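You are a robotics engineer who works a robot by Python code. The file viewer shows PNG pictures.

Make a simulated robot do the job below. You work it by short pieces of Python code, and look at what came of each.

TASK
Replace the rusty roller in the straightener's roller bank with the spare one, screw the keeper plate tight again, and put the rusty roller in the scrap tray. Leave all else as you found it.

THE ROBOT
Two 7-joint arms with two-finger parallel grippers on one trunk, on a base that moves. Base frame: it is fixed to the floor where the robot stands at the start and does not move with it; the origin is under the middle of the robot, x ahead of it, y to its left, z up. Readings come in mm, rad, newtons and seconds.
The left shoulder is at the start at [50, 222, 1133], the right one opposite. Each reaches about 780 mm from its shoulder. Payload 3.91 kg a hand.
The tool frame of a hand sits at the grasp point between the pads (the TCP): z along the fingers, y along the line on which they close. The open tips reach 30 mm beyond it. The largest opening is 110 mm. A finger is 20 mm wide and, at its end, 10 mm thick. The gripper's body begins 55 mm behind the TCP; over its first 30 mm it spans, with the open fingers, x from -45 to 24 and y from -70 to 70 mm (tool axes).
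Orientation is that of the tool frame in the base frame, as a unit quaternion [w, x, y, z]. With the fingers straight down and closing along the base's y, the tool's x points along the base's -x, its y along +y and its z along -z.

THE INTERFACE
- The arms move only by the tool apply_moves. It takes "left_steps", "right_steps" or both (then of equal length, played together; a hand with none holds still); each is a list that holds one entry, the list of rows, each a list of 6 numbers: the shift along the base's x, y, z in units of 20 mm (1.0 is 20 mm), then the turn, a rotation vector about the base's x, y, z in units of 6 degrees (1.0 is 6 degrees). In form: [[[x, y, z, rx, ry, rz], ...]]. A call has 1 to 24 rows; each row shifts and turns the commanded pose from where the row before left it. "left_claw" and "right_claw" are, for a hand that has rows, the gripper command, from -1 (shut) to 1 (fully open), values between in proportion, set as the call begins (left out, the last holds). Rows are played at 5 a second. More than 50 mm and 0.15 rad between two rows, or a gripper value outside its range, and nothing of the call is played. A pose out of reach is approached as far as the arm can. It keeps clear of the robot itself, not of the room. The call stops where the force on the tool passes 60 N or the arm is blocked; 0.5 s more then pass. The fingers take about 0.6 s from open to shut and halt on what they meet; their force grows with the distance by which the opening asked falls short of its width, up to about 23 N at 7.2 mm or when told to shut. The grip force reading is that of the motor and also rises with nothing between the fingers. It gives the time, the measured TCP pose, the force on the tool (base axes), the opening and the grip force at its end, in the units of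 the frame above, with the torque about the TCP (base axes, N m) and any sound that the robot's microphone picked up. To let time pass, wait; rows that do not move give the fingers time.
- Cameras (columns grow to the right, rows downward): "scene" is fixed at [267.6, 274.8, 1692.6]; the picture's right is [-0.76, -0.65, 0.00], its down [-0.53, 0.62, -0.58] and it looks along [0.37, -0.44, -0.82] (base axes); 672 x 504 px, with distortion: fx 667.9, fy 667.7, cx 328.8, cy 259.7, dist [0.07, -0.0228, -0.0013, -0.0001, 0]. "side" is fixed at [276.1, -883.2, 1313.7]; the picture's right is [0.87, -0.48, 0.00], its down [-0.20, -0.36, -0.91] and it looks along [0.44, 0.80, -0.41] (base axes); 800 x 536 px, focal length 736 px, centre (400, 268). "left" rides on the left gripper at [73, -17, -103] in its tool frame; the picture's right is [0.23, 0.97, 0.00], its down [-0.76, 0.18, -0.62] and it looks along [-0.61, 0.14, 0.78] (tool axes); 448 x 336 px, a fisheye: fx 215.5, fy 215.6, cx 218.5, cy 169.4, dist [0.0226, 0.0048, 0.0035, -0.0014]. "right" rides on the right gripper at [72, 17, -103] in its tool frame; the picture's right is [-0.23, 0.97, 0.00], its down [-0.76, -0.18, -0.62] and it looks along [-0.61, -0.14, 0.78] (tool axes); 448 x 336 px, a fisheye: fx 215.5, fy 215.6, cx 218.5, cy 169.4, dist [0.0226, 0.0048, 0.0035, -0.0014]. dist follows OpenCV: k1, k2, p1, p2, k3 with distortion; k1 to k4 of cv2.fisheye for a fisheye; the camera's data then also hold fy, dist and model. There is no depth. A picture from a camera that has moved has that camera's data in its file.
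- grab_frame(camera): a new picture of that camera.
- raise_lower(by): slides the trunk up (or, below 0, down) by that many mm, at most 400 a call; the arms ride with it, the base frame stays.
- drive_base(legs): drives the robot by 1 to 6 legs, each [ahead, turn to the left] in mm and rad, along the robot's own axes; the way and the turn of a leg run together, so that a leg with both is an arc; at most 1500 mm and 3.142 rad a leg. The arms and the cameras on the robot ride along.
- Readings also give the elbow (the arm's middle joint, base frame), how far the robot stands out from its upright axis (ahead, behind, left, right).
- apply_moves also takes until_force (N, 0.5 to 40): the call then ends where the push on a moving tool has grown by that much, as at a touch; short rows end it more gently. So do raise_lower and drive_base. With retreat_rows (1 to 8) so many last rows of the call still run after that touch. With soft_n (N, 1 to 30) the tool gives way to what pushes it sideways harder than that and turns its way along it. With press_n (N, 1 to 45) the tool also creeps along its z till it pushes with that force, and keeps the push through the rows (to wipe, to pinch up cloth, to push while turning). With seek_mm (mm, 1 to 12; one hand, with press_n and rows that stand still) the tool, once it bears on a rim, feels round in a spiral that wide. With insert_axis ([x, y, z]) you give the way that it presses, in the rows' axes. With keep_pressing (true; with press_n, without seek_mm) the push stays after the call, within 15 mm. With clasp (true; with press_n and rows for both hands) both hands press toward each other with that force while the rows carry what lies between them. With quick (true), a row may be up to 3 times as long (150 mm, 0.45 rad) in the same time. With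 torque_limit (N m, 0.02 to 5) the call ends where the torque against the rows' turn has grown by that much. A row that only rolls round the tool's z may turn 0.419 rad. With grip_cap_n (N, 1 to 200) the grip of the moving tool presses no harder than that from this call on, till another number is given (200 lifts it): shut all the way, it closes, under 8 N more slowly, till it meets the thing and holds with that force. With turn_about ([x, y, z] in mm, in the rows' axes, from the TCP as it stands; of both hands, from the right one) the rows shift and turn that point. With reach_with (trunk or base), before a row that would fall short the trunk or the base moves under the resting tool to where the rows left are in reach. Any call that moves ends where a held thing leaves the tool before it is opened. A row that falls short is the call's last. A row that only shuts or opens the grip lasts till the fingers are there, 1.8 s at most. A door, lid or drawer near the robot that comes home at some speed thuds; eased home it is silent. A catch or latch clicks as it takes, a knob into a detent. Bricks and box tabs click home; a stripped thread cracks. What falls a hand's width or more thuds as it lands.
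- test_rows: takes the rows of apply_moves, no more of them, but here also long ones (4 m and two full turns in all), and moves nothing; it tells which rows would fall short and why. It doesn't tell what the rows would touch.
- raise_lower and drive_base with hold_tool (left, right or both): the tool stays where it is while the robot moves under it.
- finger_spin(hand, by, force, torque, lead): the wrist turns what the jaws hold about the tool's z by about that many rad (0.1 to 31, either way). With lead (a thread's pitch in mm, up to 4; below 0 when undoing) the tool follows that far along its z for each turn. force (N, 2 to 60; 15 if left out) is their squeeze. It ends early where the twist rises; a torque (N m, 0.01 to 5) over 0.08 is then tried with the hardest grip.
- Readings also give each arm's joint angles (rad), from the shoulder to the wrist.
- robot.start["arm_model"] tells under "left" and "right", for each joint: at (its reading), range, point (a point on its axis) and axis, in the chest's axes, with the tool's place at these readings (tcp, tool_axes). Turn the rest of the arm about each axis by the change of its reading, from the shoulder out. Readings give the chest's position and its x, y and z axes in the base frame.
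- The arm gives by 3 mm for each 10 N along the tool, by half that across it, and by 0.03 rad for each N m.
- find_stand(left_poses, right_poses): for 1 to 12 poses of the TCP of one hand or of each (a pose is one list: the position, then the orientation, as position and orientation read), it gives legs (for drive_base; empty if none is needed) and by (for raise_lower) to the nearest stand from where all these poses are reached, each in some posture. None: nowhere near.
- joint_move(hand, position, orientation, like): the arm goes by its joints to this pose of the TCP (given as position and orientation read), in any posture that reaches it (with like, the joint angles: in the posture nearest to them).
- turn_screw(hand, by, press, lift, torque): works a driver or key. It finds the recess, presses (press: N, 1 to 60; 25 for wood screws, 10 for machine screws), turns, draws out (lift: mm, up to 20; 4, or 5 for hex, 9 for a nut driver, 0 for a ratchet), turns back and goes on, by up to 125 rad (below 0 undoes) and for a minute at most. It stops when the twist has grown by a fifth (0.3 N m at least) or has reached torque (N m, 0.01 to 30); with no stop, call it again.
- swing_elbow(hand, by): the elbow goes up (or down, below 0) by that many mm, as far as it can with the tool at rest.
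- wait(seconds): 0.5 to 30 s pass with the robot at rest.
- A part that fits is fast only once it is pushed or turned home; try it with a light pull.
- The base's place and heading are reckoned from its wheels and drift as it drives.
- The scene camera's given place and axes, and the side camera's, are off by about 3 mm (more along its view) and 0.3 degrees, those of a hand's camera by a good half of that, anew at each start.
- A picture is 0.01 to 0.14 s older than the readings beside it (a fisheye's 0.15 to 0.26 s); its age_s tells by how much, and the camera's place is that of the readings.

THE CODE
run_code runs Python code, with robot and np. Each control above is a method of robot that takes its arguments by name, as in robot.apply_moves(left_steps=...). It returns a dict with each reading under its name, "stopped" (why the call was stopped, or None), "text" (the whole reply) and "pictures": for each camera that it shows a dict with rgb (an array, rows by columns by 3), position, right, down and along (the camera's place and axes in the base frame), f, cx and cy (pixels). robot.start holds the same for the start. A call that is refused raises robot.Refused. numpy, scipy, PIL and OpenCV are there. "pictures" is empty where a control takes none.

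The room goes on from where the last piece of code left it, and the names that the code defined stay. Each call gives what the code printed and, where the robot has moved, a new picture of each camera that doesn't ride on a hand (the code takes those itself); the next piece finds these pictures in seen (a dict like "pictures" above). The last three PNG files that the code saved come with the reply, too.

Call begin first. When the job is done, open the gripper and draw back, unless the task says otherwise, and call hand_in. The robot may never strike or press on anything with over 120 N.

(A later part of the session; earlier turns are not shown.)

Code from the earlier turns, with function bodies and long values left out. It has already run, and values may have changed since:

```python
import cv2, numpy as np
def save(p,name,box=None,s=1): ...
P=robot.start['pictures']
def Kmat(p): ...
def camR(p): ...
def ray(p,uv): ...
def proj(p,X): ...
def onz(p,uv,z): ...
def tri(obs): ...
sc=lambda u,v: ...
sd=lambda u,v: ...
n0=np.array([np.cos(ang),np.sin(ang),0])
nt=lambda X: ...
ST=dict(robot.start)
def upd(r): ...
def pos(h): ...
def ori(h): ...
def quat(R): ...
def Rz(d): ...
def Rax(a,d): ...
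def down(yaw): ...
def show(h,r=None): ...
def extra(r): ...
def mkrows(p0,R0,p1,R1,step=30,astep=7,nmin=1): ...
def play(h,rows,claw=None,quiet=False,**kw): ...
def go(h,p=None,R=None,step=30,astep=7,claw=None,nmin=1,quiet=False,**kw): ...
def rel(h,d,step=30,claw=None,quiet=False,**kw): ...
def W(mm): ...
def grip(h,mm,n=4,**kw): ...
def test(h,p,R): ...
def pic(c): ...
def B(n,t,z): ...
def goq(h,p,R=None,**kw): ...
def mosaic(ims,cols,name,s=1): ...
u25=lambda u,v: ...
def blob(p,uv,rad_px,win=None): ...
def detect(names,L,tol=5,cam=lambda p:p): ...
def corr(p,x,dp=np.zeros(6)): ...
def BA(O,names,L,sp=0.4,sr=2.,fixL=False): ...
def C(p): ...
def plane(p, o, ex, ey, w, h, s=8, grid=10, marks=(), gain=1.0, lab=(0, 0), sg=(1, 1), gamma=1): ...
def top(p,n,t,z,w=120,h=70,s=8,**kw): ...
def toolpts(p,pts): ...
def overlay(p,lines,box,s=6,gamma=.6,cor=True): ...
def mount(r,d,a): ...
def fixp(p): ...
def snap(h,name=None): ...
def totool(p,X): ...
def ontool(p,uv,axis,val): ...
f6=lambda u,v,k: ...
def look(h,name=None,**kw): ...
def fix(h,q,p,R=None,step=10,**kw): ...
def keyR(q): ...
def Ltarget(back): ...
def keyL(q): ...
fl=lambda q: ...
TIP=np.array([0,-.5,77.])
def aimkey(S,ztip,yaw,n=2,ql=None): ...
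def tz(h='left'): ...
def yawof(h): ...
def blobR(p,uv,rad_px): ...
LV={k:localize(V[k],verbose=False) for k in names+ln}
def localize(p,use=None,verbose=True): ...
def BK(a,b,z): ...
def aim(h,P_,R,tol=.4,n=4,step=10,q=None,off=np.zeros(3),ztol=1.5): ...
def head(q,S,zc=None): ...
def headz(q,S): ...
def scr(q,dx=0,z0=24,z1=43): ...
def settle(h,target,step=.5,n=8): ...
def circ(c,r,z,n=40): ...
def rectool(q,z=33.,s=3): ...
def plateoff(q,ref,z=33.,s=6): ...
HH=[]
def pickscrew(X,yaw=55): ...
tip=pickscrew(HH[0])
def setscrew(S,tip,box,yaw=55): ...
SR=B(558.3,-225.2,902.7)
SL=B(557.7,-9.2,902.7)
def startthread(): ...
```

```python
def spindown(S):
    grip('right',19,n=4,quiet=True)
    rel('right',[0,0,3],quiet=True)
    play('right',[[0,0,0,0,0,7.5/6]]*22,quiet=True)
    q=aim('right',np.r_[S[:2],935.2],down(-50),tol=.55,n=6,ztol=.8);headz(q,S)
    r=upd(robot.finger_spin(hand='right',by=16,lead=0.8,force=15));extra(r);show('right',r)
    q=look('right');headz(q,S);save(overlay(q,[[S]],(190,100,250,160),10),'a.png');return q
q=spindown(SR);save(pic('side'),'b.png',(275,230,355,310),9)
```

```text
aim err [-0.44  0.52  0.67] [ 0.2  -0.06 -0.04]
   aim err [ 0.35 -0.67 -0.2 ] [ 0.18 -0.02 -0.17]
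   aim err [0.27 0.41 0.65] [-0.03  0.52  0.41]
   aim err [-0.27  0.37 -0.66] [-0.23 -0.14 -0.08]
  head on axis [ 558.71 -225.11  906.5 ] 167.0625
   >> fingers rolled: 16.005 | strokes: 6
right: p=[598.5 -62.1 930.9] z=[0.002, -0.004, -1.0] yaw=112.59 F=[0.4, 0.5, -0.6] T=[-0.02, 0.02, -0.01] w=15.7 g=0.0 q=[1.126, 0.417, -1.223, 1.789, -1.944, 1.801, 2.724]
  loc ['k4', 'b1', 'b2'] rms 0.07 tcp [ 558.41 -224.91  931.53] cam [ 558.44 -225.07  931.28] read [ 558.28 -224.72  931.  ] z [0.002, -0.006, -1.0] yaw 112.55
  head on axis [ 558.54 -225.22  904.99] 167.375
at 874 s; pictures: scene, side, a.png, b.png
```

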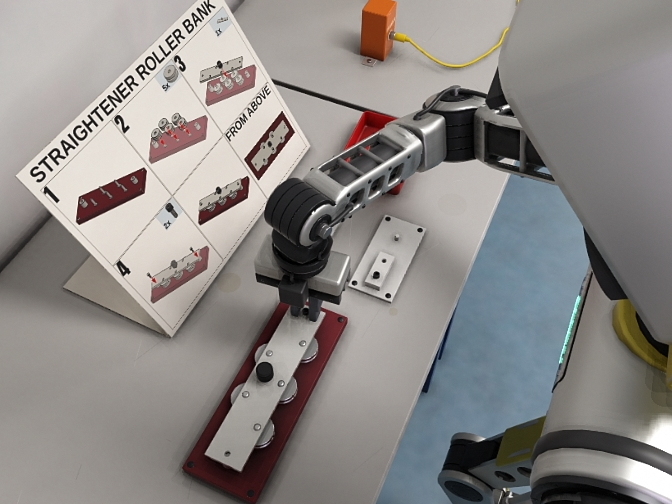

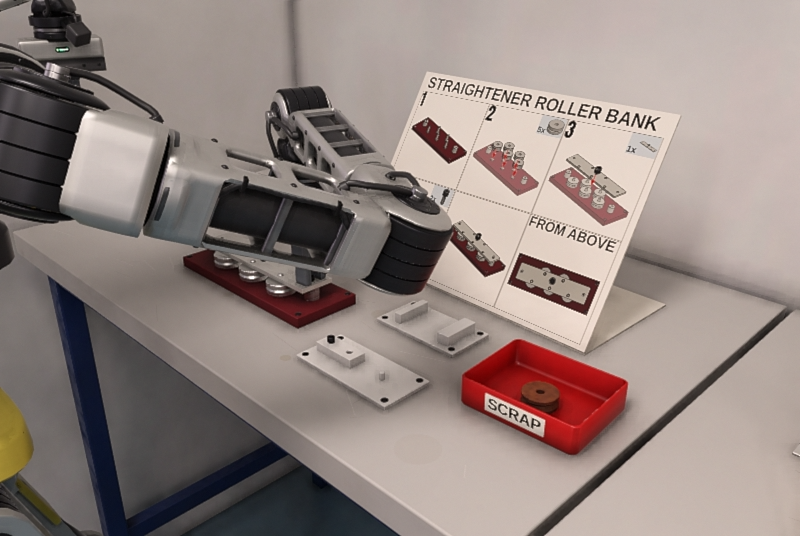

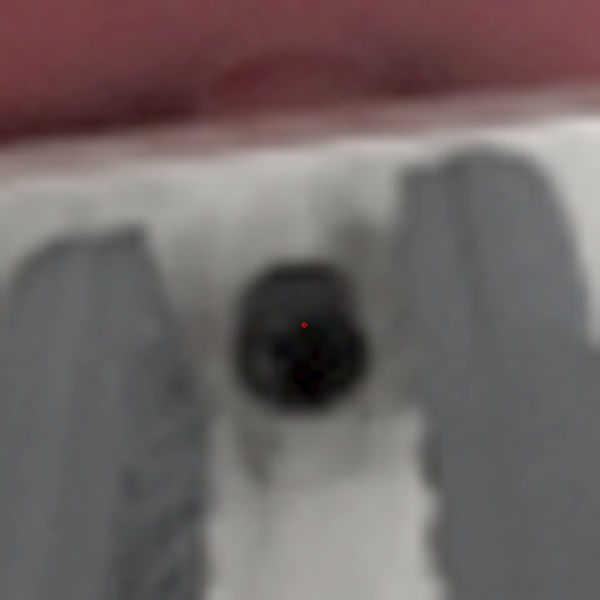

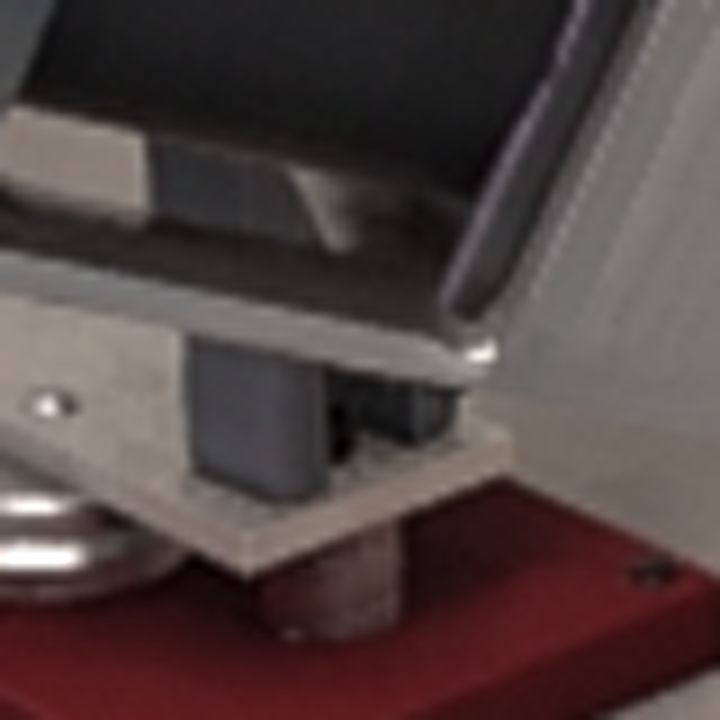

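```python
print(ST['right_elbow'],ST['left_elbow'])
rel('right',[0,0,50],step=8,quiet=True)
play('right',[[0,0,0,0,0,7.5/6]]*22,quiet=True);print(ST['right_elbow'])
r=upd(robot.swing_elbow(hand='right',by=max(10,1160-ST['right_elbow'][2])));extra(r);print(ST['right_elbow']);show('right',r)
goq('right',np.r_[HH[1][:2],980],down(0));goq('right',np.r_[HH[1][:2],950],down(55))
tip=pickscrew(HH[1])
```

```text
[575.2, -343.7, 1061.7] [116.6, 400.1, 1179.0]
[594.4, -347.7, 1143.7]
[598.3, -353.8, 1154.1]
right: p=[599.7 -62.6 981.7] z=[0.004, 0.002, -1.0] yaw=-82.71 F=[-0.5, 0.1, 0.1] T=[0.02, 0.0, 0.02] w=15.7 g=0.1 q=[1.482, 0.469, -1.48, 1.812, -1.639, 1.635, -0.07]
   aim err [ 0.76 -0.6  -0.12] [-0.14 -0.15  0.29]
   aim err [-0.42  0.1  -0.27] [ 0.37  0.04 -0.24]
  head [ 498.97 -336.27  881.48] in tool [-0.66 -0.32 28.45] area 165.4375
  loc ['s1', 's2', 's3', 's4'] rms 0.16 tcp [ 498.16 -336.54  910.07] cam [ 498.29 -335.83  909.27] read [ 499.31 -336.39  911.1 ] z [-0.001, 0.006, -1.0] yaw 54.80
right: p=[ 572.7 -185.7  911.1] z=[0.001, 0.007, -1.0] yaw=54.77 F=[-0.7, 0.6, -0.5] T=[0.0, 0.02, 0.01] w=8.6 g=22.7 q=[1.351, 0.902, -1.606, 2.159, -1.799, 1.468, -2.536]
tip in tool [-0.17 -0.71 44.76]
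  loc ['s1', 's2', 's3', 's4', 'b1'] rms 0.18 tcp [ 497.95 -336.44  925.53] cam [ 497.16 -336.15  925.62] read [ 498.36 -336.43  925.4 ] z [0.002, 0.006, -1.0] yaw 54.81
at 897 s; pictures: scene, side, a.png, b.png
```

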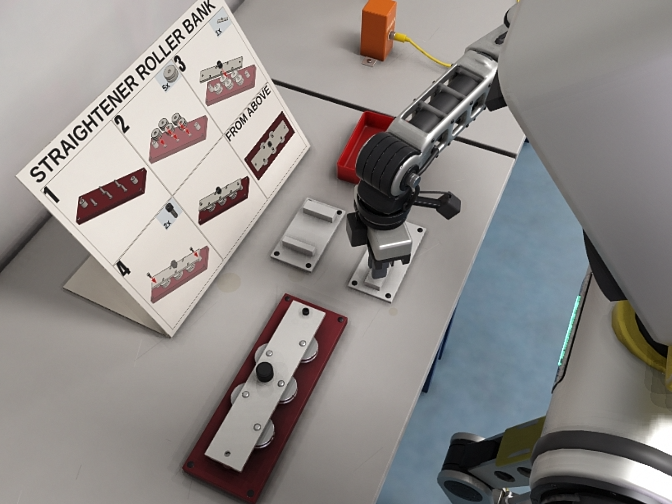

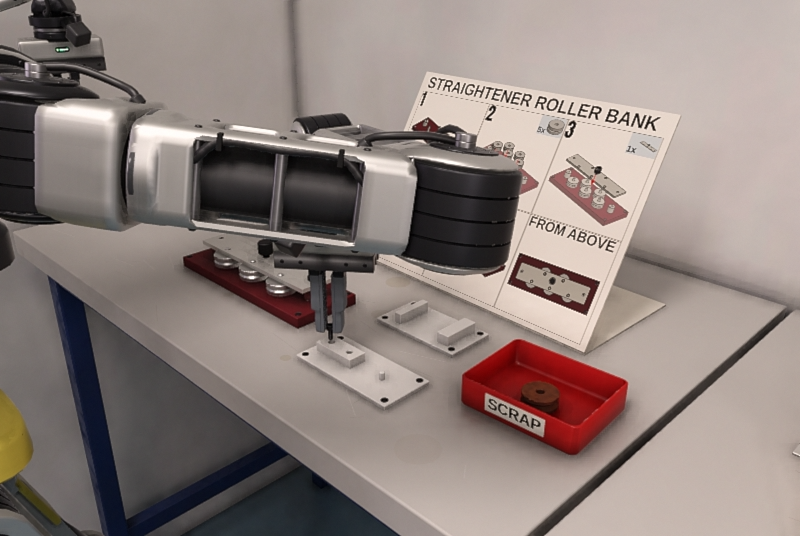

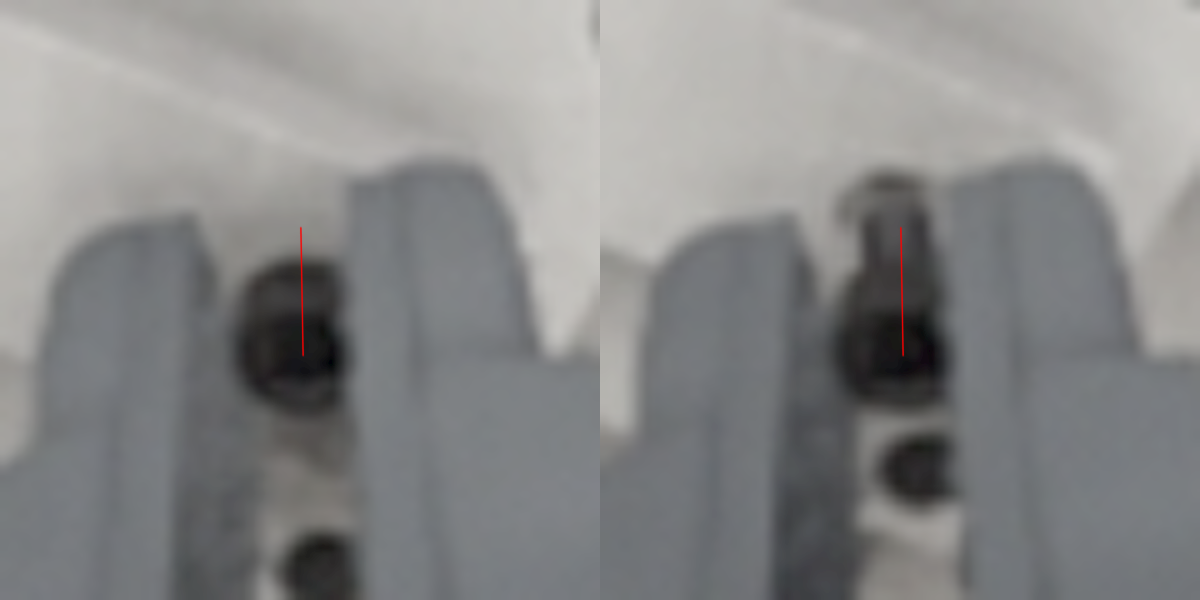

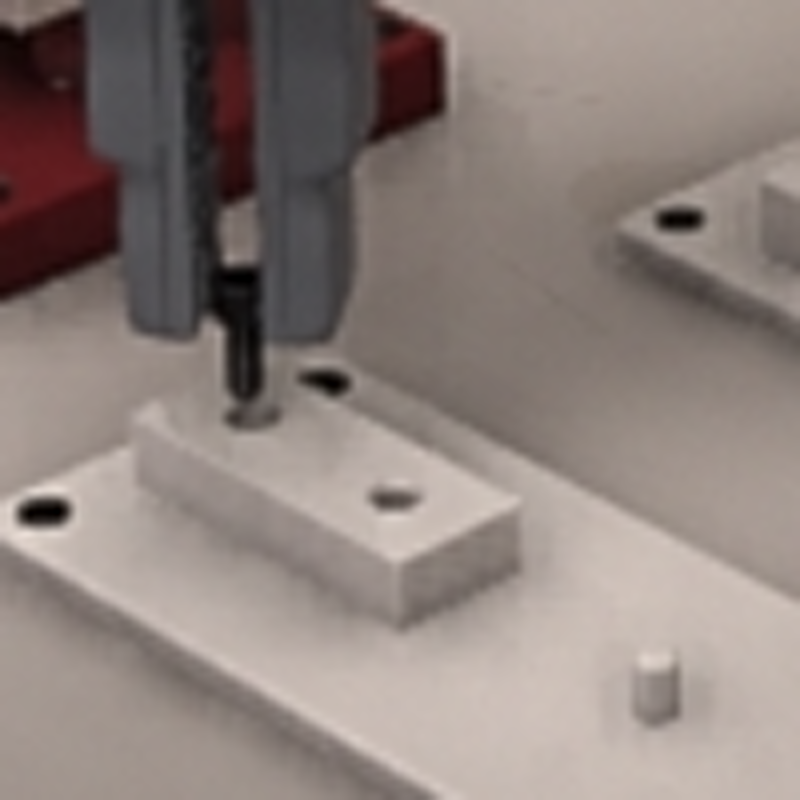

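```python
q=setscrew(SL,tip,(185,195,265,275))
if q['tcp'][2]<937.5:
    import shutil;shutil.copy('a.png','c.png')
    startthread()
```

```text
aim err [-0.45 -0.48 -0.32] [ 0.17  0.02 -0.2 ]
   aim err [ 0.36  0.14 -0.77] [ 0.11 -0.08 -0.06]
   >> right joints allow a turn about the tool's z of: [5.411, -0.524] | stopped in row 21 (right hand): the force on the tool changed by as much as was asked; the commanded pose now lies on the row's line, as far along as the tool got
right: p=[539.5 146.  936.2] z=[0.001, 0.003, -1.0] yaw=55.03 F=[-0.9, 1.0, 1.7] T=[0.0, -0.01, 0.0] w=8.5 g=22.8 q=[1.468, -0.267, -1.607, 1.079, -1.655, 1.511, -2.459] STOPPED: stopped in row 21 (right hand): the force on the tool changed by as much as was asked; the commanded pose now lies on the row's line, as far along as the tool got
  loc ['b3'] rms 0.04 tcp [557.82  -9.16 936.52] cam [557.32  -9.35 936.39] read [558.84  -8.39 936.2 ] z [-0.0, 0.004, -1.0] yaw 54.93
right: p=[539.5 146.  936.2] z=[0.001, 0.003, -1.0] yaw=55.03 F=[0.3, 0.8, 0.1] T=[0.03, -0.01, 0.03] w=8.5 g=23.3 q=[1.468, -0.267, -1.607, 1.079, -1.655, 1.511, -2.459]
tip at [557.9   -8.92 891.76]
   >> right joints allow a turn about the tool's z of: [5.585, -0.524]
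right: p=[539.5 146.  936.2] z=[-0.0, 0.004, -1.0] yaw=54.92 F=[-0.5, -0.5, 4.9] T=[-0.04, 0.02, -0.06] w=8.5 g=22.8 q=[1.468, -0.267, -1.607, 1.079, -1.655, 1.511, -2.459]
yaw -15.1 [539.8 145.7 935.9] [0.3, -1.4, 4.3] [-0.03, 0.07, 0.01] -1.243
   >> right joints allow a turn about the tool's z of: [4.189, -1.745]
yaw -85.2 [538.7 144.5 936.3] [-1.8, -2.2, 3.4] [-0.1, 0.03, 0.03] -0.017
   >> right joints allow a turn about the tool's z of: [2.967, -2.967]
yaw -154.8 [538.4 144.7 936. ] [-2.6, -1.6, 5.1] [-0.02, 0.04, -0.01] 1.196
   >> right joints allow a turn about the tool's z of: [1.745, -4.189]
yaw 135.0 [539.1 145.4 934.3] [-2.5, -1.4, 5.6] [-0.01, 0.05, 0.01] 2.414
   >> right joints allow a turn about the tool's z of: [0.524, -5.411]
  loc ['b4'] rms 0.10 tcp [557.4   -9.15 935.18] cam [557.23  -7.69 935.83] read [558.29  -8.86 934.3 ] z [-0.001, -0.003, -1.0] yaw 134.94
right: p=[539.1 145.4 934.3] z=[0.001, -0.003, -1.0] yaw=134.97 F=[-2.6, -2.3, 5.6] T=[-0.02, 0.07, 0.0] w=8.5 g=23.1 q=[1.396, -0.274, -1.515, 1.068, -1.766, 1.583, 2.414]
pull 0.0 [-1.4, -2.1, 3.2]
pull 0.0 [-2.5, -2.1, -2.2]
pull 0.0 [-1.7, -1.6, -2.0]
  loc ['b4'] rms 0.05 tcp [557.54  -9.22 935.34] cam [556.97  -8.84 935.48] read [558.32  -8.76 934.3 ] z [-0.003, -0.004, -1.0] yaw 135.06
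right: p=[539.1 145.5 934.3] z=[0.0, -0.004, -1.0] yaw=135.08 F=[-2.3, -1.4, -1.0] T=[-0.08, 0.08, 0.02] w=8.5 g=23.1 q=[1.398, -0.274, -1.515, 1.068, -1.765, 1.585, 2.414]
at 927 s; pictures: scene, side, b.png, c.png, a.png
```

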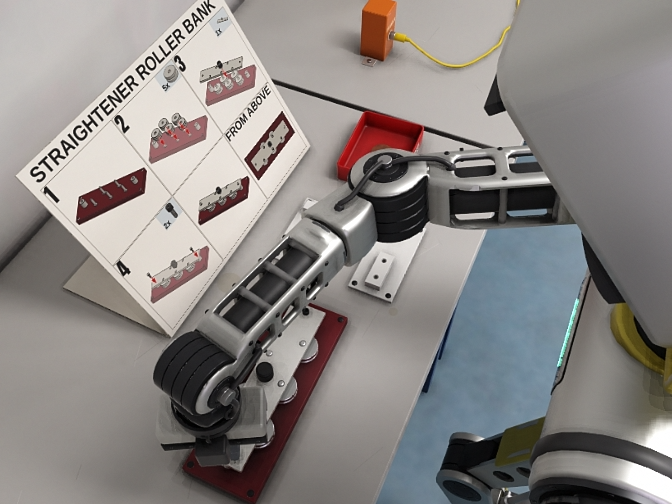

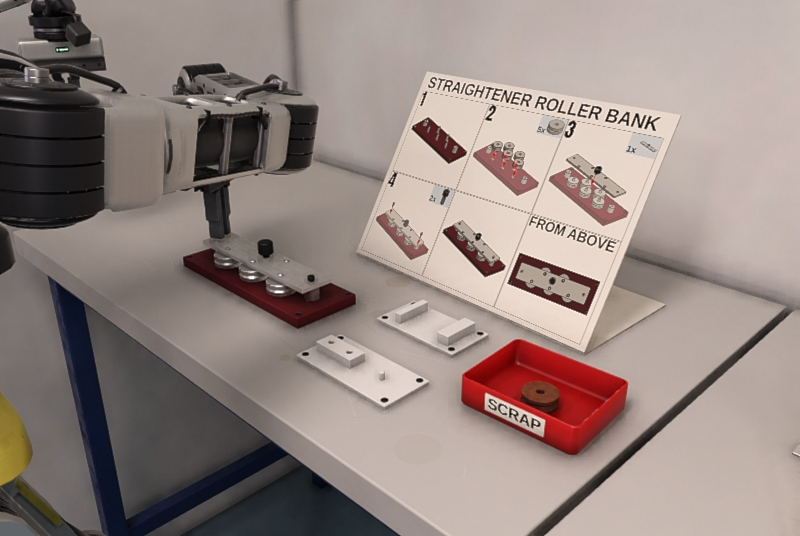

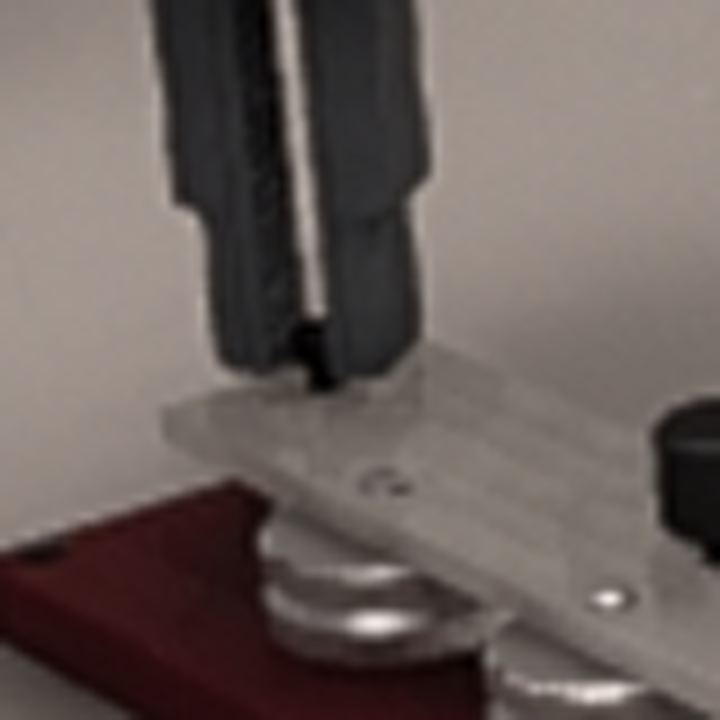

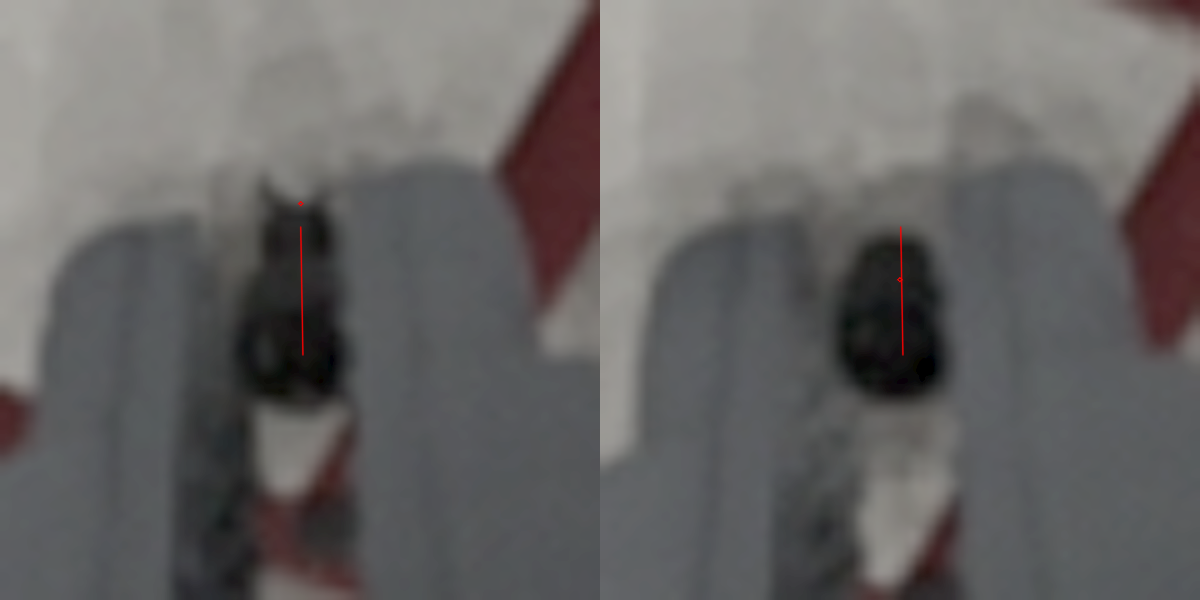

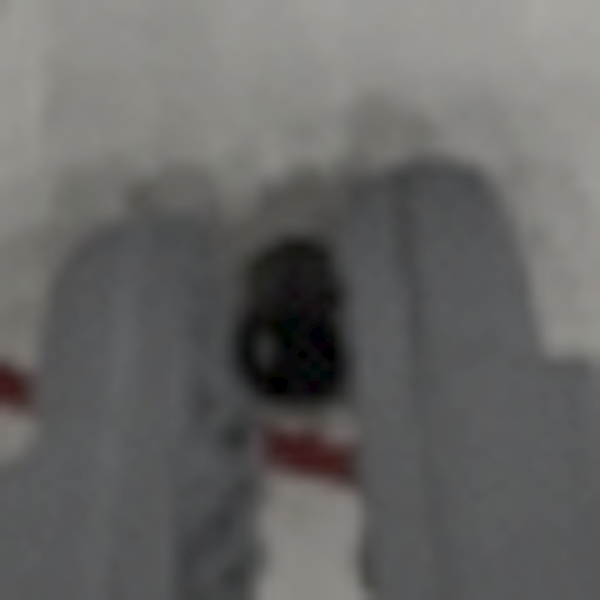

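```python
grip('right',19,n=4,quiet=True)
rel('right',[0,0,3],quiet=True)
play('right',[[0,0,0,0,0,7.5/6]]*34,quiet=True)
q=aim('right',np.r_[SL[:2],935.6],down(30),tol=.55,n=6,ztol=.8);headz(q,SL)
r=upd(robot.finger_spin(hand='right',by=17,lead=0.8,force=15));extra(r);show('right',r)
q=look('right');headz(q,SL);save(overlay(q,[[SL]],(190,100,250,160),10),'a.png');save(pic('side'),'b.png',(185,195,265,275),9);print(ST['right_elbow'])
```

```text
aim err [ 0.17  0.21 -0.07] [0.07 0.01 0.03]
  head on axis [557.71  -9.42 907.08] 173.0625
   >> fingers rolled: 17.0 | strokes: 6
right: p=[540.5 145.1 932. ] z=[-0.0, -0.006, -1.0] yaw=135.59 F=[0.7, -0.2, -0.3] T=[-0.04, -0.01, 0.02] w=16.6 g=0.1 q=[1.525, -0.281, -1.703, 1.063, -1.548, 1.45, 2.414]
  loc ['b4'] rms 0.01 tcp [557.65  -9.1  932.16] cam [557.67  -9.27 932.07] read [559.56  -9.53 932.  ] z [-0.003, -0.006, -1.0] yaw 135.58
Traceback (most recent call last):
  File "code70", line 7, in <module>
    q=look('right');headz(q,SL);save(overlay(q,[[SL]],(190,100,250,160),10),'a.png');save(pic('side'),'b.png',(185,195,265,275),9);print(ST['right_elbow'])
                    ~~~~~^^^^^^
  File "code38", line 5, in headz
    o,dd=ray(q,b[1]);s=((S-o)[:2]@dd[:2])/(dd[:2]@dd[:2]);X=o+s*dd;print('  head on axis',nt(X),b[2]);return X
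               ~^^^
TypeError: 'NoneType' object is not subscriptable
at 984 s; pictures: scene, side
```

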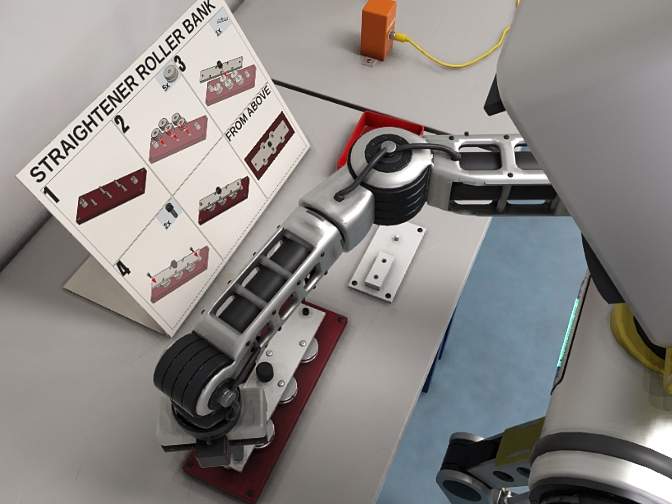

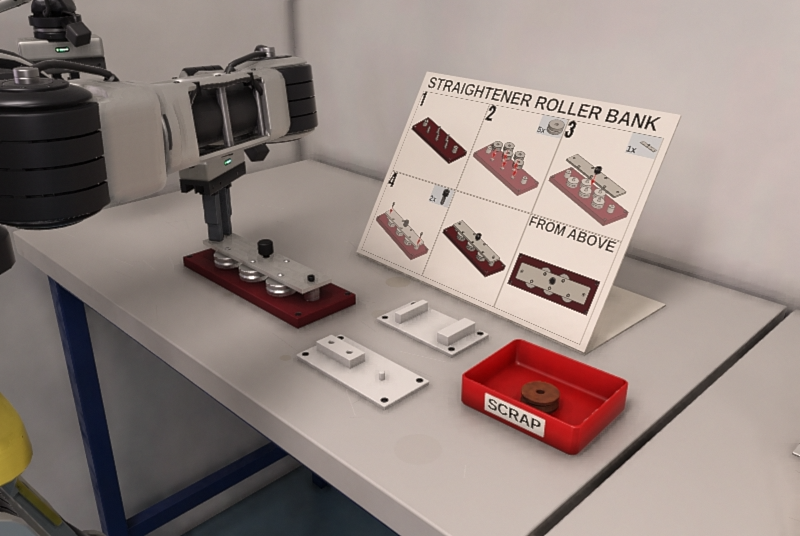

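```python
a=overlay(q,[[SL]],(190,100,250,160),10)
rel('right',[0,0,45],step=6,quiet=True)
play('right',[[0,0,0,0,0,7.5/6]]*22,quiet=True)
goq('right',BK(-10,0,985),down(16),claw=W(70));q=look('right','pl2')
mosaic([top(x,557,-117,904,260,70,5,marks=[(SL,5),(SR,5)]) for x in(LV['c11'],q)],1,'a.png')
goq('right',B(480,-400,1030),down(0));goq('right',B(470,-480,1060),down(0));show('right')
r=upd(robot.swing_elbow(hand='right',by=60));print(ST['right_elbow'])
s=pic('side');mosaic([overlay(x,[],(200,225,340,310),6,gamma=1) for x in(P['side'],s)],2,'b.png')
```

```text
loc ['s2', 's4', 'b1', 'b3'] rms 0.08 tcp [ 546.48 -118.85  983.72] cam [ 545.87 -118.77  983.71] read [ 548.03 -119.    984.1 ] z [-0.003, -0.007, -1.0] yaw 15.92
right: p=[ 582.6 -332.3 1059.8] z=[0.002, 0.004, -1.0] yaw=0.11 F=[0.7, 0.9, 0.4] T=[-0.02, -0.02, 0.02] w=70.3 g=0.0 q=[1.733, 1.422, -1.443, 2.231, -1.372, 1.777, -2.023]
[428.6, -578.8, 1244.8]
at 999 s; pictures: scene, side, a.png, b.png
```

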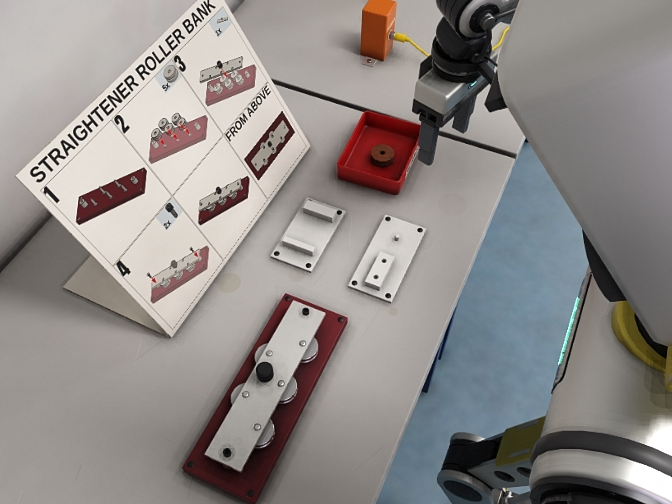

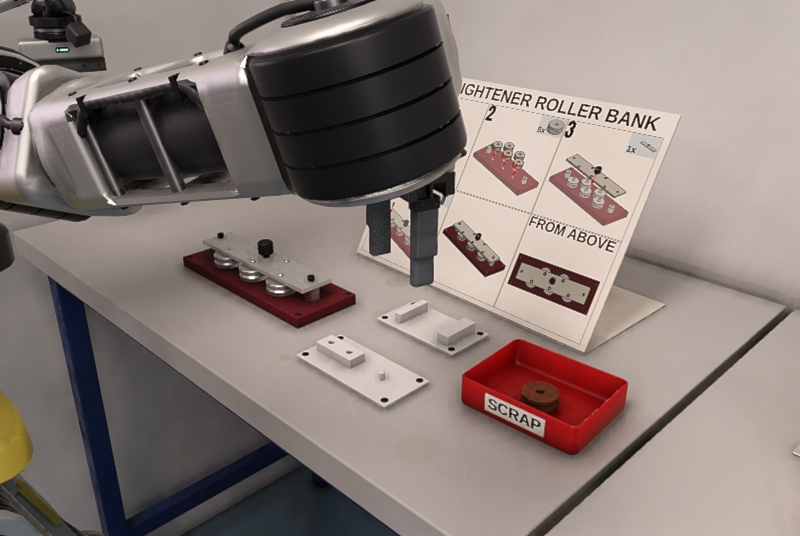

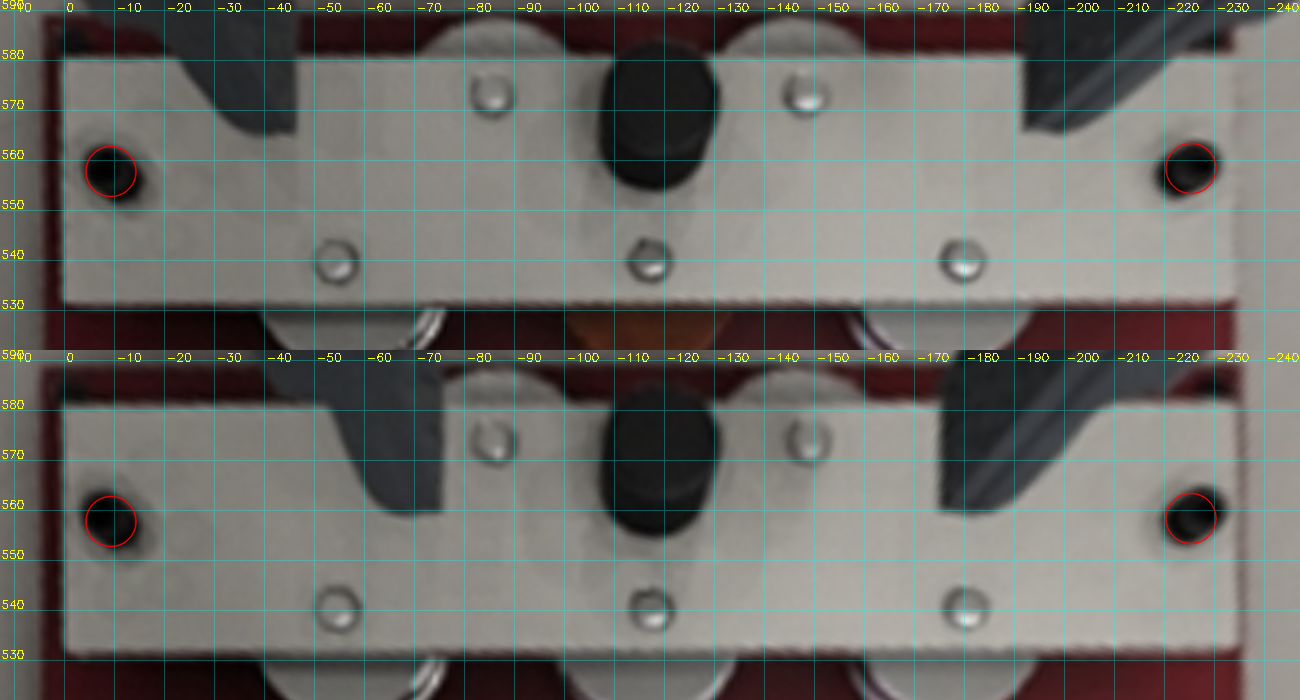

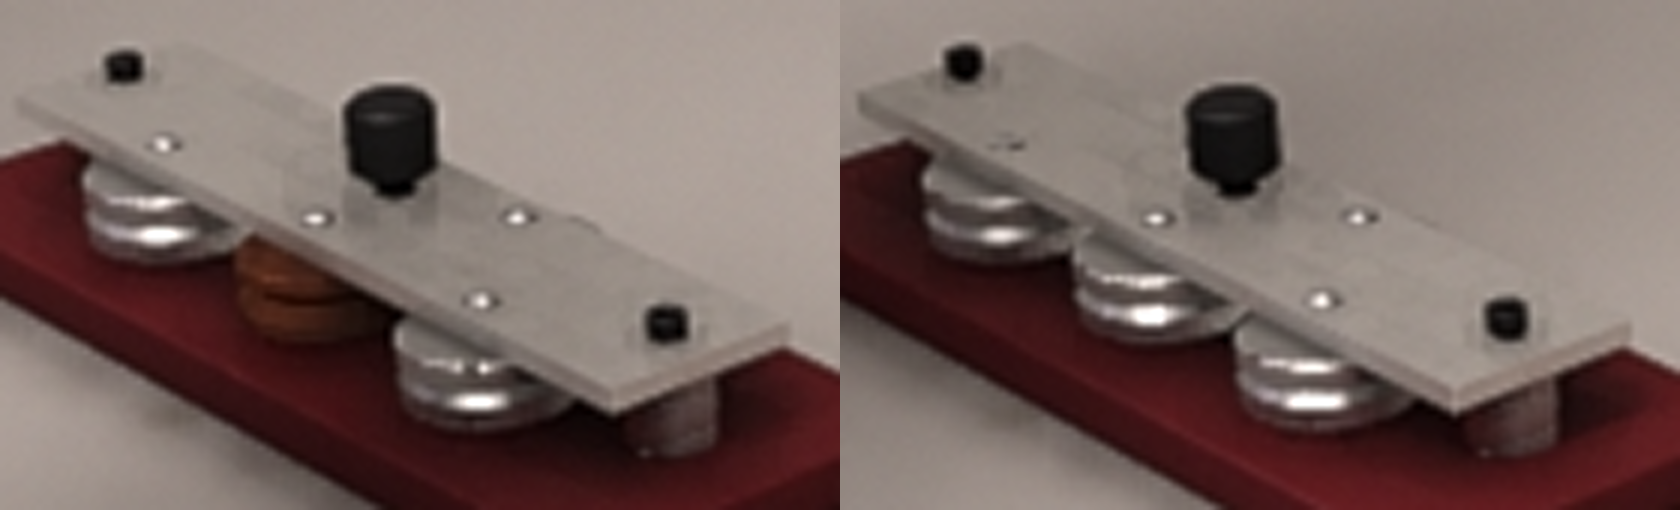

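```python
goq('left',B(520,-50,1050),down(110));goq('left',np.r_[SR[:2]+1*n0[:2],1030],down(110))
ql=aim('left',np.r_[SR[:2],930],down(110),off=TIP,tol=.8,n=3)
a=overlay(ql,[keyL(ql),[SR]],(180,70,260,150),8)
ql=aim('left',np.r_[SR[:2],913.5],down(110),off=TIP,tol=.8,n=3,step=5,q=ql)
b=overlay(ql,[keyL(ql),[SR]],(180,70,260,150),8)
r=upd(robot.turn_screw(hand='left',by=20,press=10,lift=5,torque=0.3));extra(r);show('left',r)
ql=look('left');mosaic([a,b,overlay(ql,[keyL(ql),[SR]],(180,70,260,150),8)],3,'a.png')
```

```text
aim err [-0.22  0.46  0.2 ] [-0.15 -0.23 -0.16]
   aim err [0.73 0.15 0.53] [-0.4   0.29 -0.14]
   aim err [ 0.4  -0.69  0.21] [ 0.35  0.11 -0.19]
   >> turned: 0.873
left: p=[598.6 -61.2 987.4] z=[-0.003, -0.004, -1.0] yaw=-19.81 F=[0.6, -0.1, 0.6] T=[-0.02, 0.02, 0.02] w=4.5 g=23.3 q=[1.56, 0.058, -1.546, 1.478, -1.578, 1.59, -2.36]
  loc ['s2', 's4', 'k2', 'b1'] rms 0.11 tcp [ 558.39 -223.85  986.82] cam [ 560.17 -225.2   986.48] read [ 558.53 -223.85  987.5 ] z [-0.006, -0.002, -1.0] yaw -19.79
at 1058 s; pictures: scene, side, a.png
```

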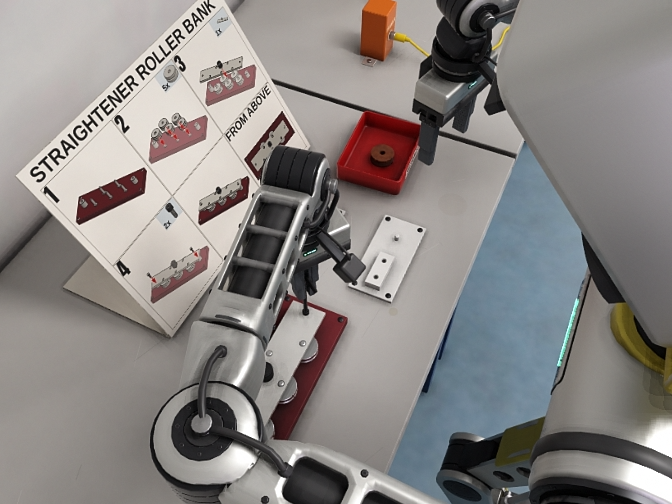

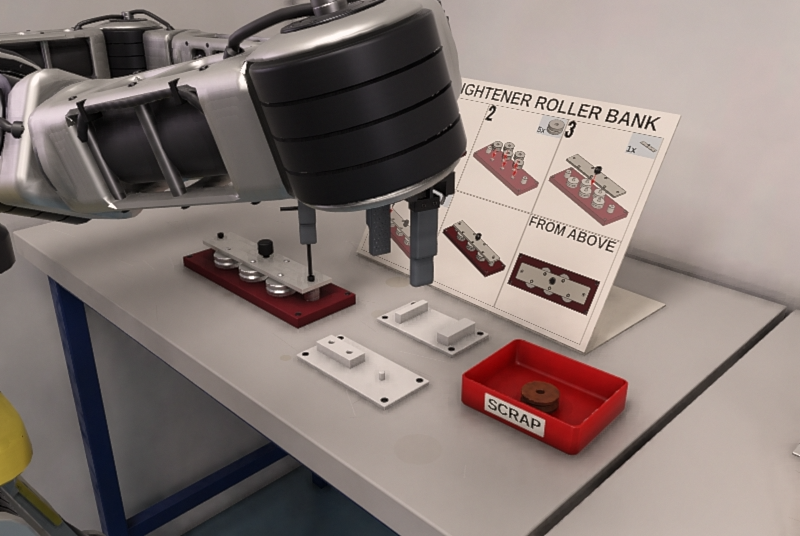

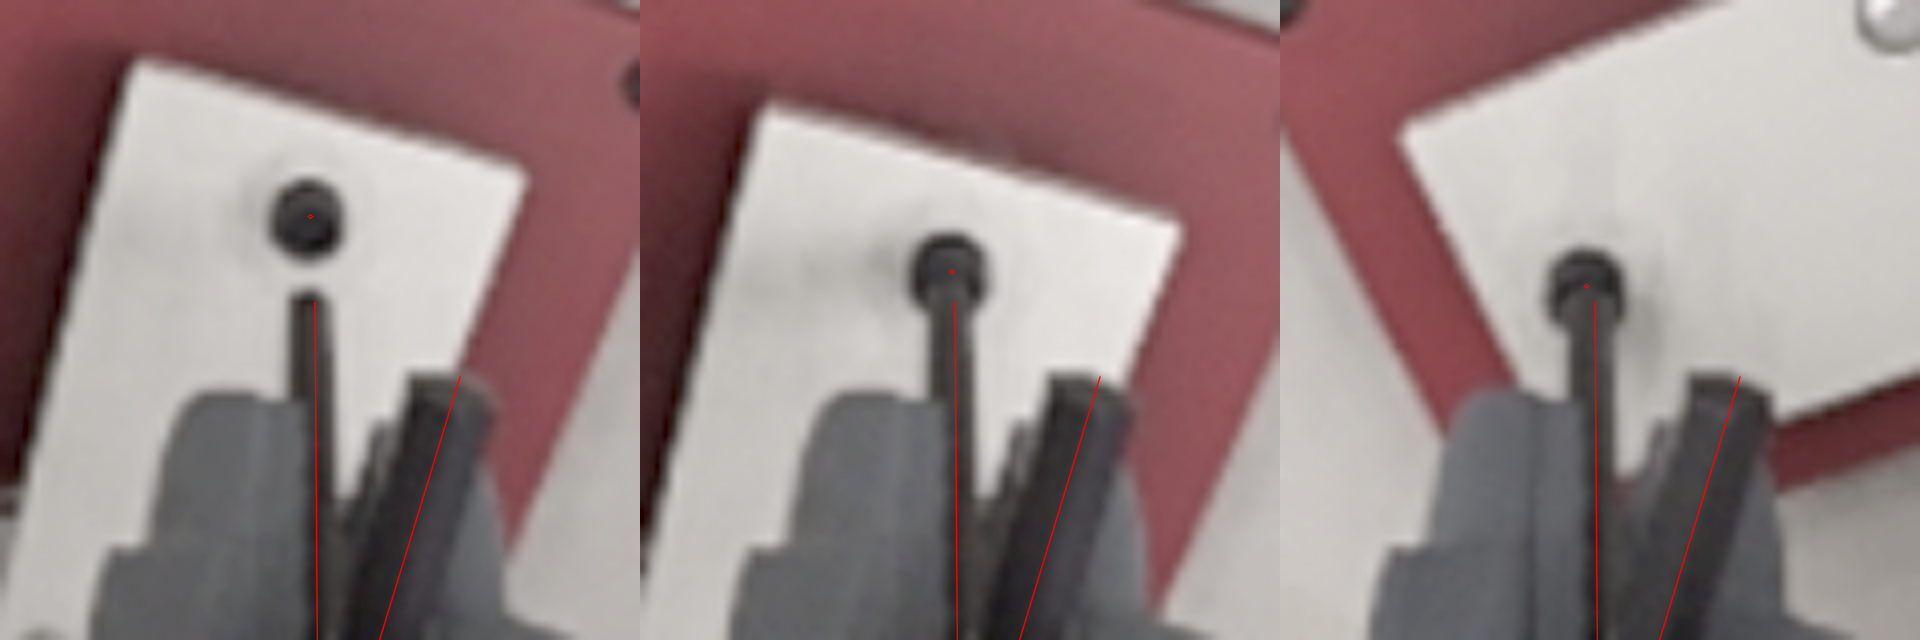

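```python
rel('left',[0,0,8],step=4,quiet=True)
play('left',[[0,0,0,0,0,7.5/6]]*39,quiet=True);show('left')
def keyaim(S,yaw):
    ql=aim('left',np.r_[S[:2],912],down(yaw),off=TIP,tol=.4,n=7,step=4)
    return ql
ql=keyaim(SR,272)
r=rel('left',[0,0,-9],step=.7,until_force=3);ql=look('left')
def turnlog(deg,step,press=6,lim=.3,rows=2):
    out=[]
    for i in range(int(round(abs(deg)/step))):
        r=play('left',[[0,0,0,0,0,np.sign(deg)*step/rows/6]]*rows+[[0.]*6]*2,quiet=True,press_n=press)
        T=np.array(ST['left_ft_torque']);print('yaw %.0f'%(yawof('left')%360),'z',pos('left')[2],ST['left_ft_force'],T,ST['left_width'],ST['left_grasp_force'],ST['left_joint angles'][6])
        if any(k in r['text'] for k in('sound','crack','click')): extra(r)
        if abs(T[2])>lim or ST['left_width']>6.5 or r.get('stopped'): break
play('left',[[0.]*6]*3,press_n=6)
turnlog(-120,10)
ql=look('left');save(overlay(ql,[keyL(ql),[SR]],(180,70,260,150),8),'a.png')
```

```text
left: p=[598.9 -60.9 995.8] z=[-0.003, -0.0, -1.0] yaw=-87.41 F=[-1.1, -0.1, 0.0] T=[-0.04, 0.02, -0.02] w=4.5 g=22.4 q=[1.587, 0.058, -1.55, 1.478, -1.555, 1.595, 2.745]
   aim err [-0.33 -0.91 -0.27] [0.08 0.09 0.09]
   aim err [-0.21 -0.78 -0.19] [0.07 0.09 0.11]
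   aim err [0.27 0.92 0.2 ] [0.07 0.05 0.1 ]
   aim err [-0.25 -0.47  0.07] [ 0.11  0.02 -0.49]
   aim err [-0.41  0.05 -0.18] [-0.44 -0.12  0.04]
   aim err [-0.24 -0.58 -0.13] [0.09 0.09 0.06]
   aim err [0.85 1.12 0.14] [0.14 0.15 0.09]
   >> left joints allow a turn about the tool's z of: [5.585, -0.175] | stopped in row 12 (left hand): the force on the tool changed by as much as was asked; the commanded pose now lies on the row's line, as far along as the tool got
left: p=[600.1 -61.4 985.2] z=[-0.001, -0.001, -1.0] yaw=-87.89 F=[0.2, -0.2, 0.2] T=[-0.05, -0.03, 0.01] w=4.5 g=23.3 q=[1.567, 0.056, -1.566, 1.477, -1.573, 1.574, 2.737] STOPPED: stopped in row 12 (left hand): the force on the tool changed by as much as was asked; the commanded pose now lies on the row's line, as far along as the tool got
  loc ['s2', 'k4', 'b1', 'b2'] rms 0.03 tcp [ 559.62 -224.51  983.82] cam [ 560.19 -224.54  983.92] read [ 560.01 -224.49  985.2 ] z [-0.001, 0.0, -1.0] yaw -87.94
   >> left joints allow a turn about the tool's z of: [5.585, -0.175]
left: p=[600.1 -61.1 985.1] z=[-0.003, -0.003, -1.0] yaw=-88.06 F=[-0.6, -1.6, 5.5] T=[-0.14, 0.02, -0.07] w=4.5 g=22.9 q=[1.566, 0.058, -1.566, 1.477, -1.574, 1.573, 2.735]
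yaw 262 z 985.1 [-0.8, 0.5, 6.8] [-0.03 -0.04 -0.01] 4.5 22.8 2.567
yaw 252 z 985.1 [0.4, 0.2, 5.0] [ 0.01 -0.03  0.01] 4.5 22.5 2.396
yaw 242 z 985.1 [1.1, 0.7, 4.9] [ 0.02 -0.05  0.04] 4.5 22.8 2.218
yaw 232 z 985.0 [0.8, -1.3, 4.7] [-0.09 -0.02 -0.03] 4.5 22.9 2.033
yaw 222 z 985.0 [0.6, -0.4, 5.6] [-0.07 -0.1  -0.02] 4.5 22.7 1.868
yaw 212 z 985.0 [1.9, -0.7, 6.1] [-0.07 -0.09 -0.01] 4.5 23.1 1.691
yaw 202 z 985.0 [1.9, -0.9, 5.8] [-0.05 -0.06  0.  ] 4.5 23.1 1.518
yaw 192 z 984.9 [1.4, -0.9, 6.1] [-0.12 -0.08  0.03] 4.5 23.0 1.344
yaw 182 z 984.9 [1.8, -0.6, 5.4] [-0.08 -0.07  0.01] 4.5 23.3 1.166
yaw 172 z 983.4 [1.6, -0.7, 5.5] [-0.08 -0.1   0.02] 4.5 23.1 0.995
yaw 162 z 983.4 [0.7, -1.6, 5.7] [-0.08 -0.09  0.01] 4.5 23.0 0.822
yaw 152 z 983.4 [2.3, -0.6, 4.7] [-0.14 -0.08  0.  ] 4.5 23.1 0.648
  loc ['s1', 's2', 's3', 's4', 'k2', 'b1', 'b2'] rms 0.06 tcp [ 558.6  -225.62  983.45] cam [ 559.82 -224.63  981.3 ] read [ 559.53 -225.81  983.4 ] z [0.005, -0.008, -1.0] yaw 152.20
at 1092 s; pictures: scene, side, a.png
```

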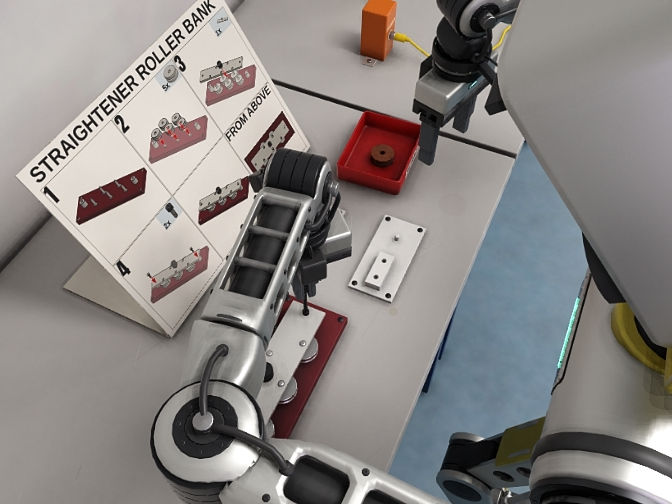

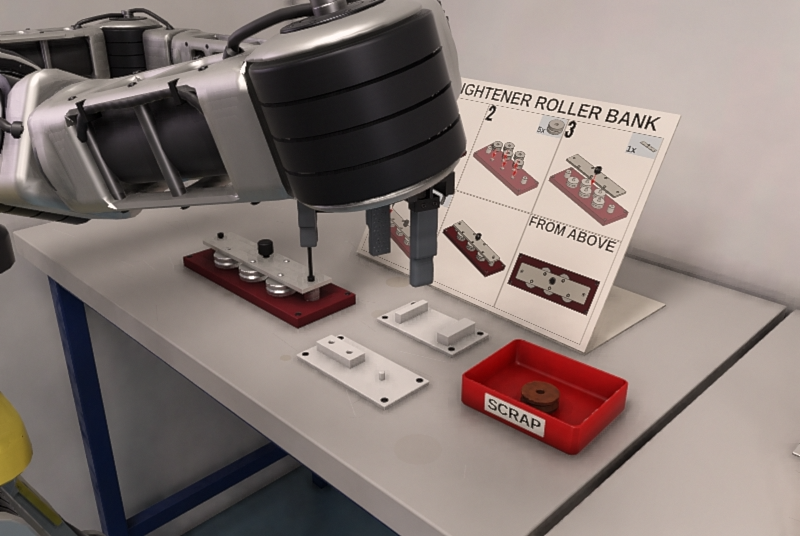

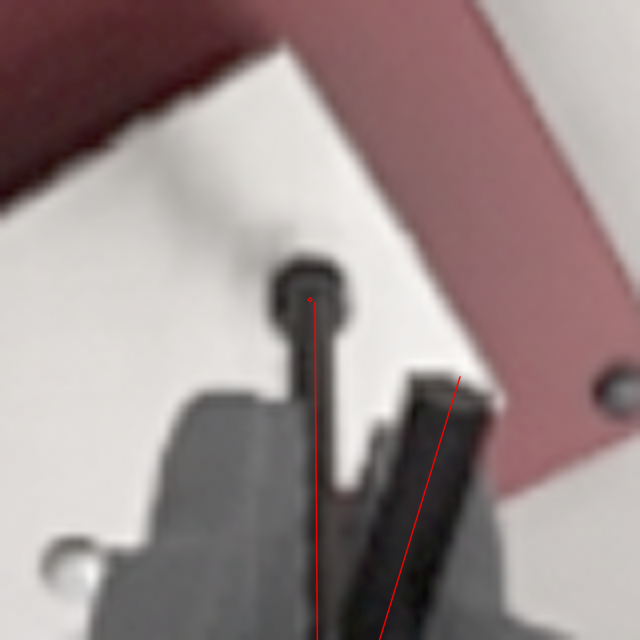

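```python
turnlog(-170,10)
ql=look('left');save(overlay(ql,[keyL(ql),[SR]],(180,70,260,150),8),'a.png')
s=pic('side');mosaic([overlay(x,[],(290,255,340,305),14,gamma=1) for x in(P['side'],s)],2,'b.png')
```

```text
yaw 142 z 983.3 [0.9, -1.5, 5.4] [-0.07 -0.1   0.02] 4.5 23.4 0.476
yaw 132 z 983.3 [0.9, -1.6, 5.9] [-0.09 -0.08  0.02] 4.5 23.1 0.291
yaw 122 z 983.3 [0.5, -2.9, 6.1] [-0.16  0.03 -0.01] 4.5 23.7 0.115
yaw 112 z 983.3 [-0.3, -1.2, 6.4] [-0.16  0.01  0.  ] 4.5 23.1 -0.054
yaw 103 z 983.2 [-0.4, -2.0, 5.5] [-0.12 -0.04  0.02] 4.5 23.0 -0.225
yaw 92 z 983.2 [-0.2, -1.1, 5.8] [-0.12  0.    0.  ] 4.5 22.7 -0.408
yaw 82 z 983.2 [0.2, -2.2, 5.4] [-0.1  -0.02  0.  ] 4.5 23.1 -0.572
yaw 72 z 983.2 [0.1, -1.9, 6.2] [-0.14 -0.01 -0.03] 4.5 22.8 -0.752
yaw 62 z 983.2 [-1.0, -0.4, 5.1] [-0.12  0.02  0.01] 4.5 23.5 -0.93
yaw 52 z 983.1 [0.2, -2.7, 4.9] [-0.17 -0.01  0.02] 4.5 22.7 -1.1
yaw 42 z 983.1 [0.4, -0.8, 5.9] [-0.12  0.06  0.  ] 4.5 23.0 -1.278
yaw 32 z 983.1 [-1.0, -1.9, 5.6] [-0.1   0.03  0.01] 4.5 22.6 -1.452
yaw 22 z 983.6 [-1.4, -1.7, 5.9] [-0.12  0.03 -0.04] 4.5 23.2 -1.625
yaw 12 z 983.5 [-0.2, -2.0, 5.4] [-0.13  0.04 -0.02] 4.5 23.8 -1.801
yaw 2 z 983.5 [-0.3, -1.5, 5.5] [-0.12  0.02  0.02] 4.5 23.0 -1.972
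yaw 352 z 983.5 [-0.4, -1.0, 6.0] [-0.06  0.1   0.01] 4.5 22.4 -2.154
yaw 342 z 983.5 [-0.3, -1.0, 5.3] [-0.06 -0.01 -0.02] 4.5 23.1 -2.327
  loc ['s2', 's4', 'k2', 'k4', 'b1'] rms 0.09 tcp [ 558.33 -224.08  982.96] cam [ 558.92 -225.44  982.53] read [ 558.87 -224.47  983.5 ] z [0.001, -0.002, -1.0] yaw -18.14
at 1109 s; pictures: scene, side, a.png, b.png
```

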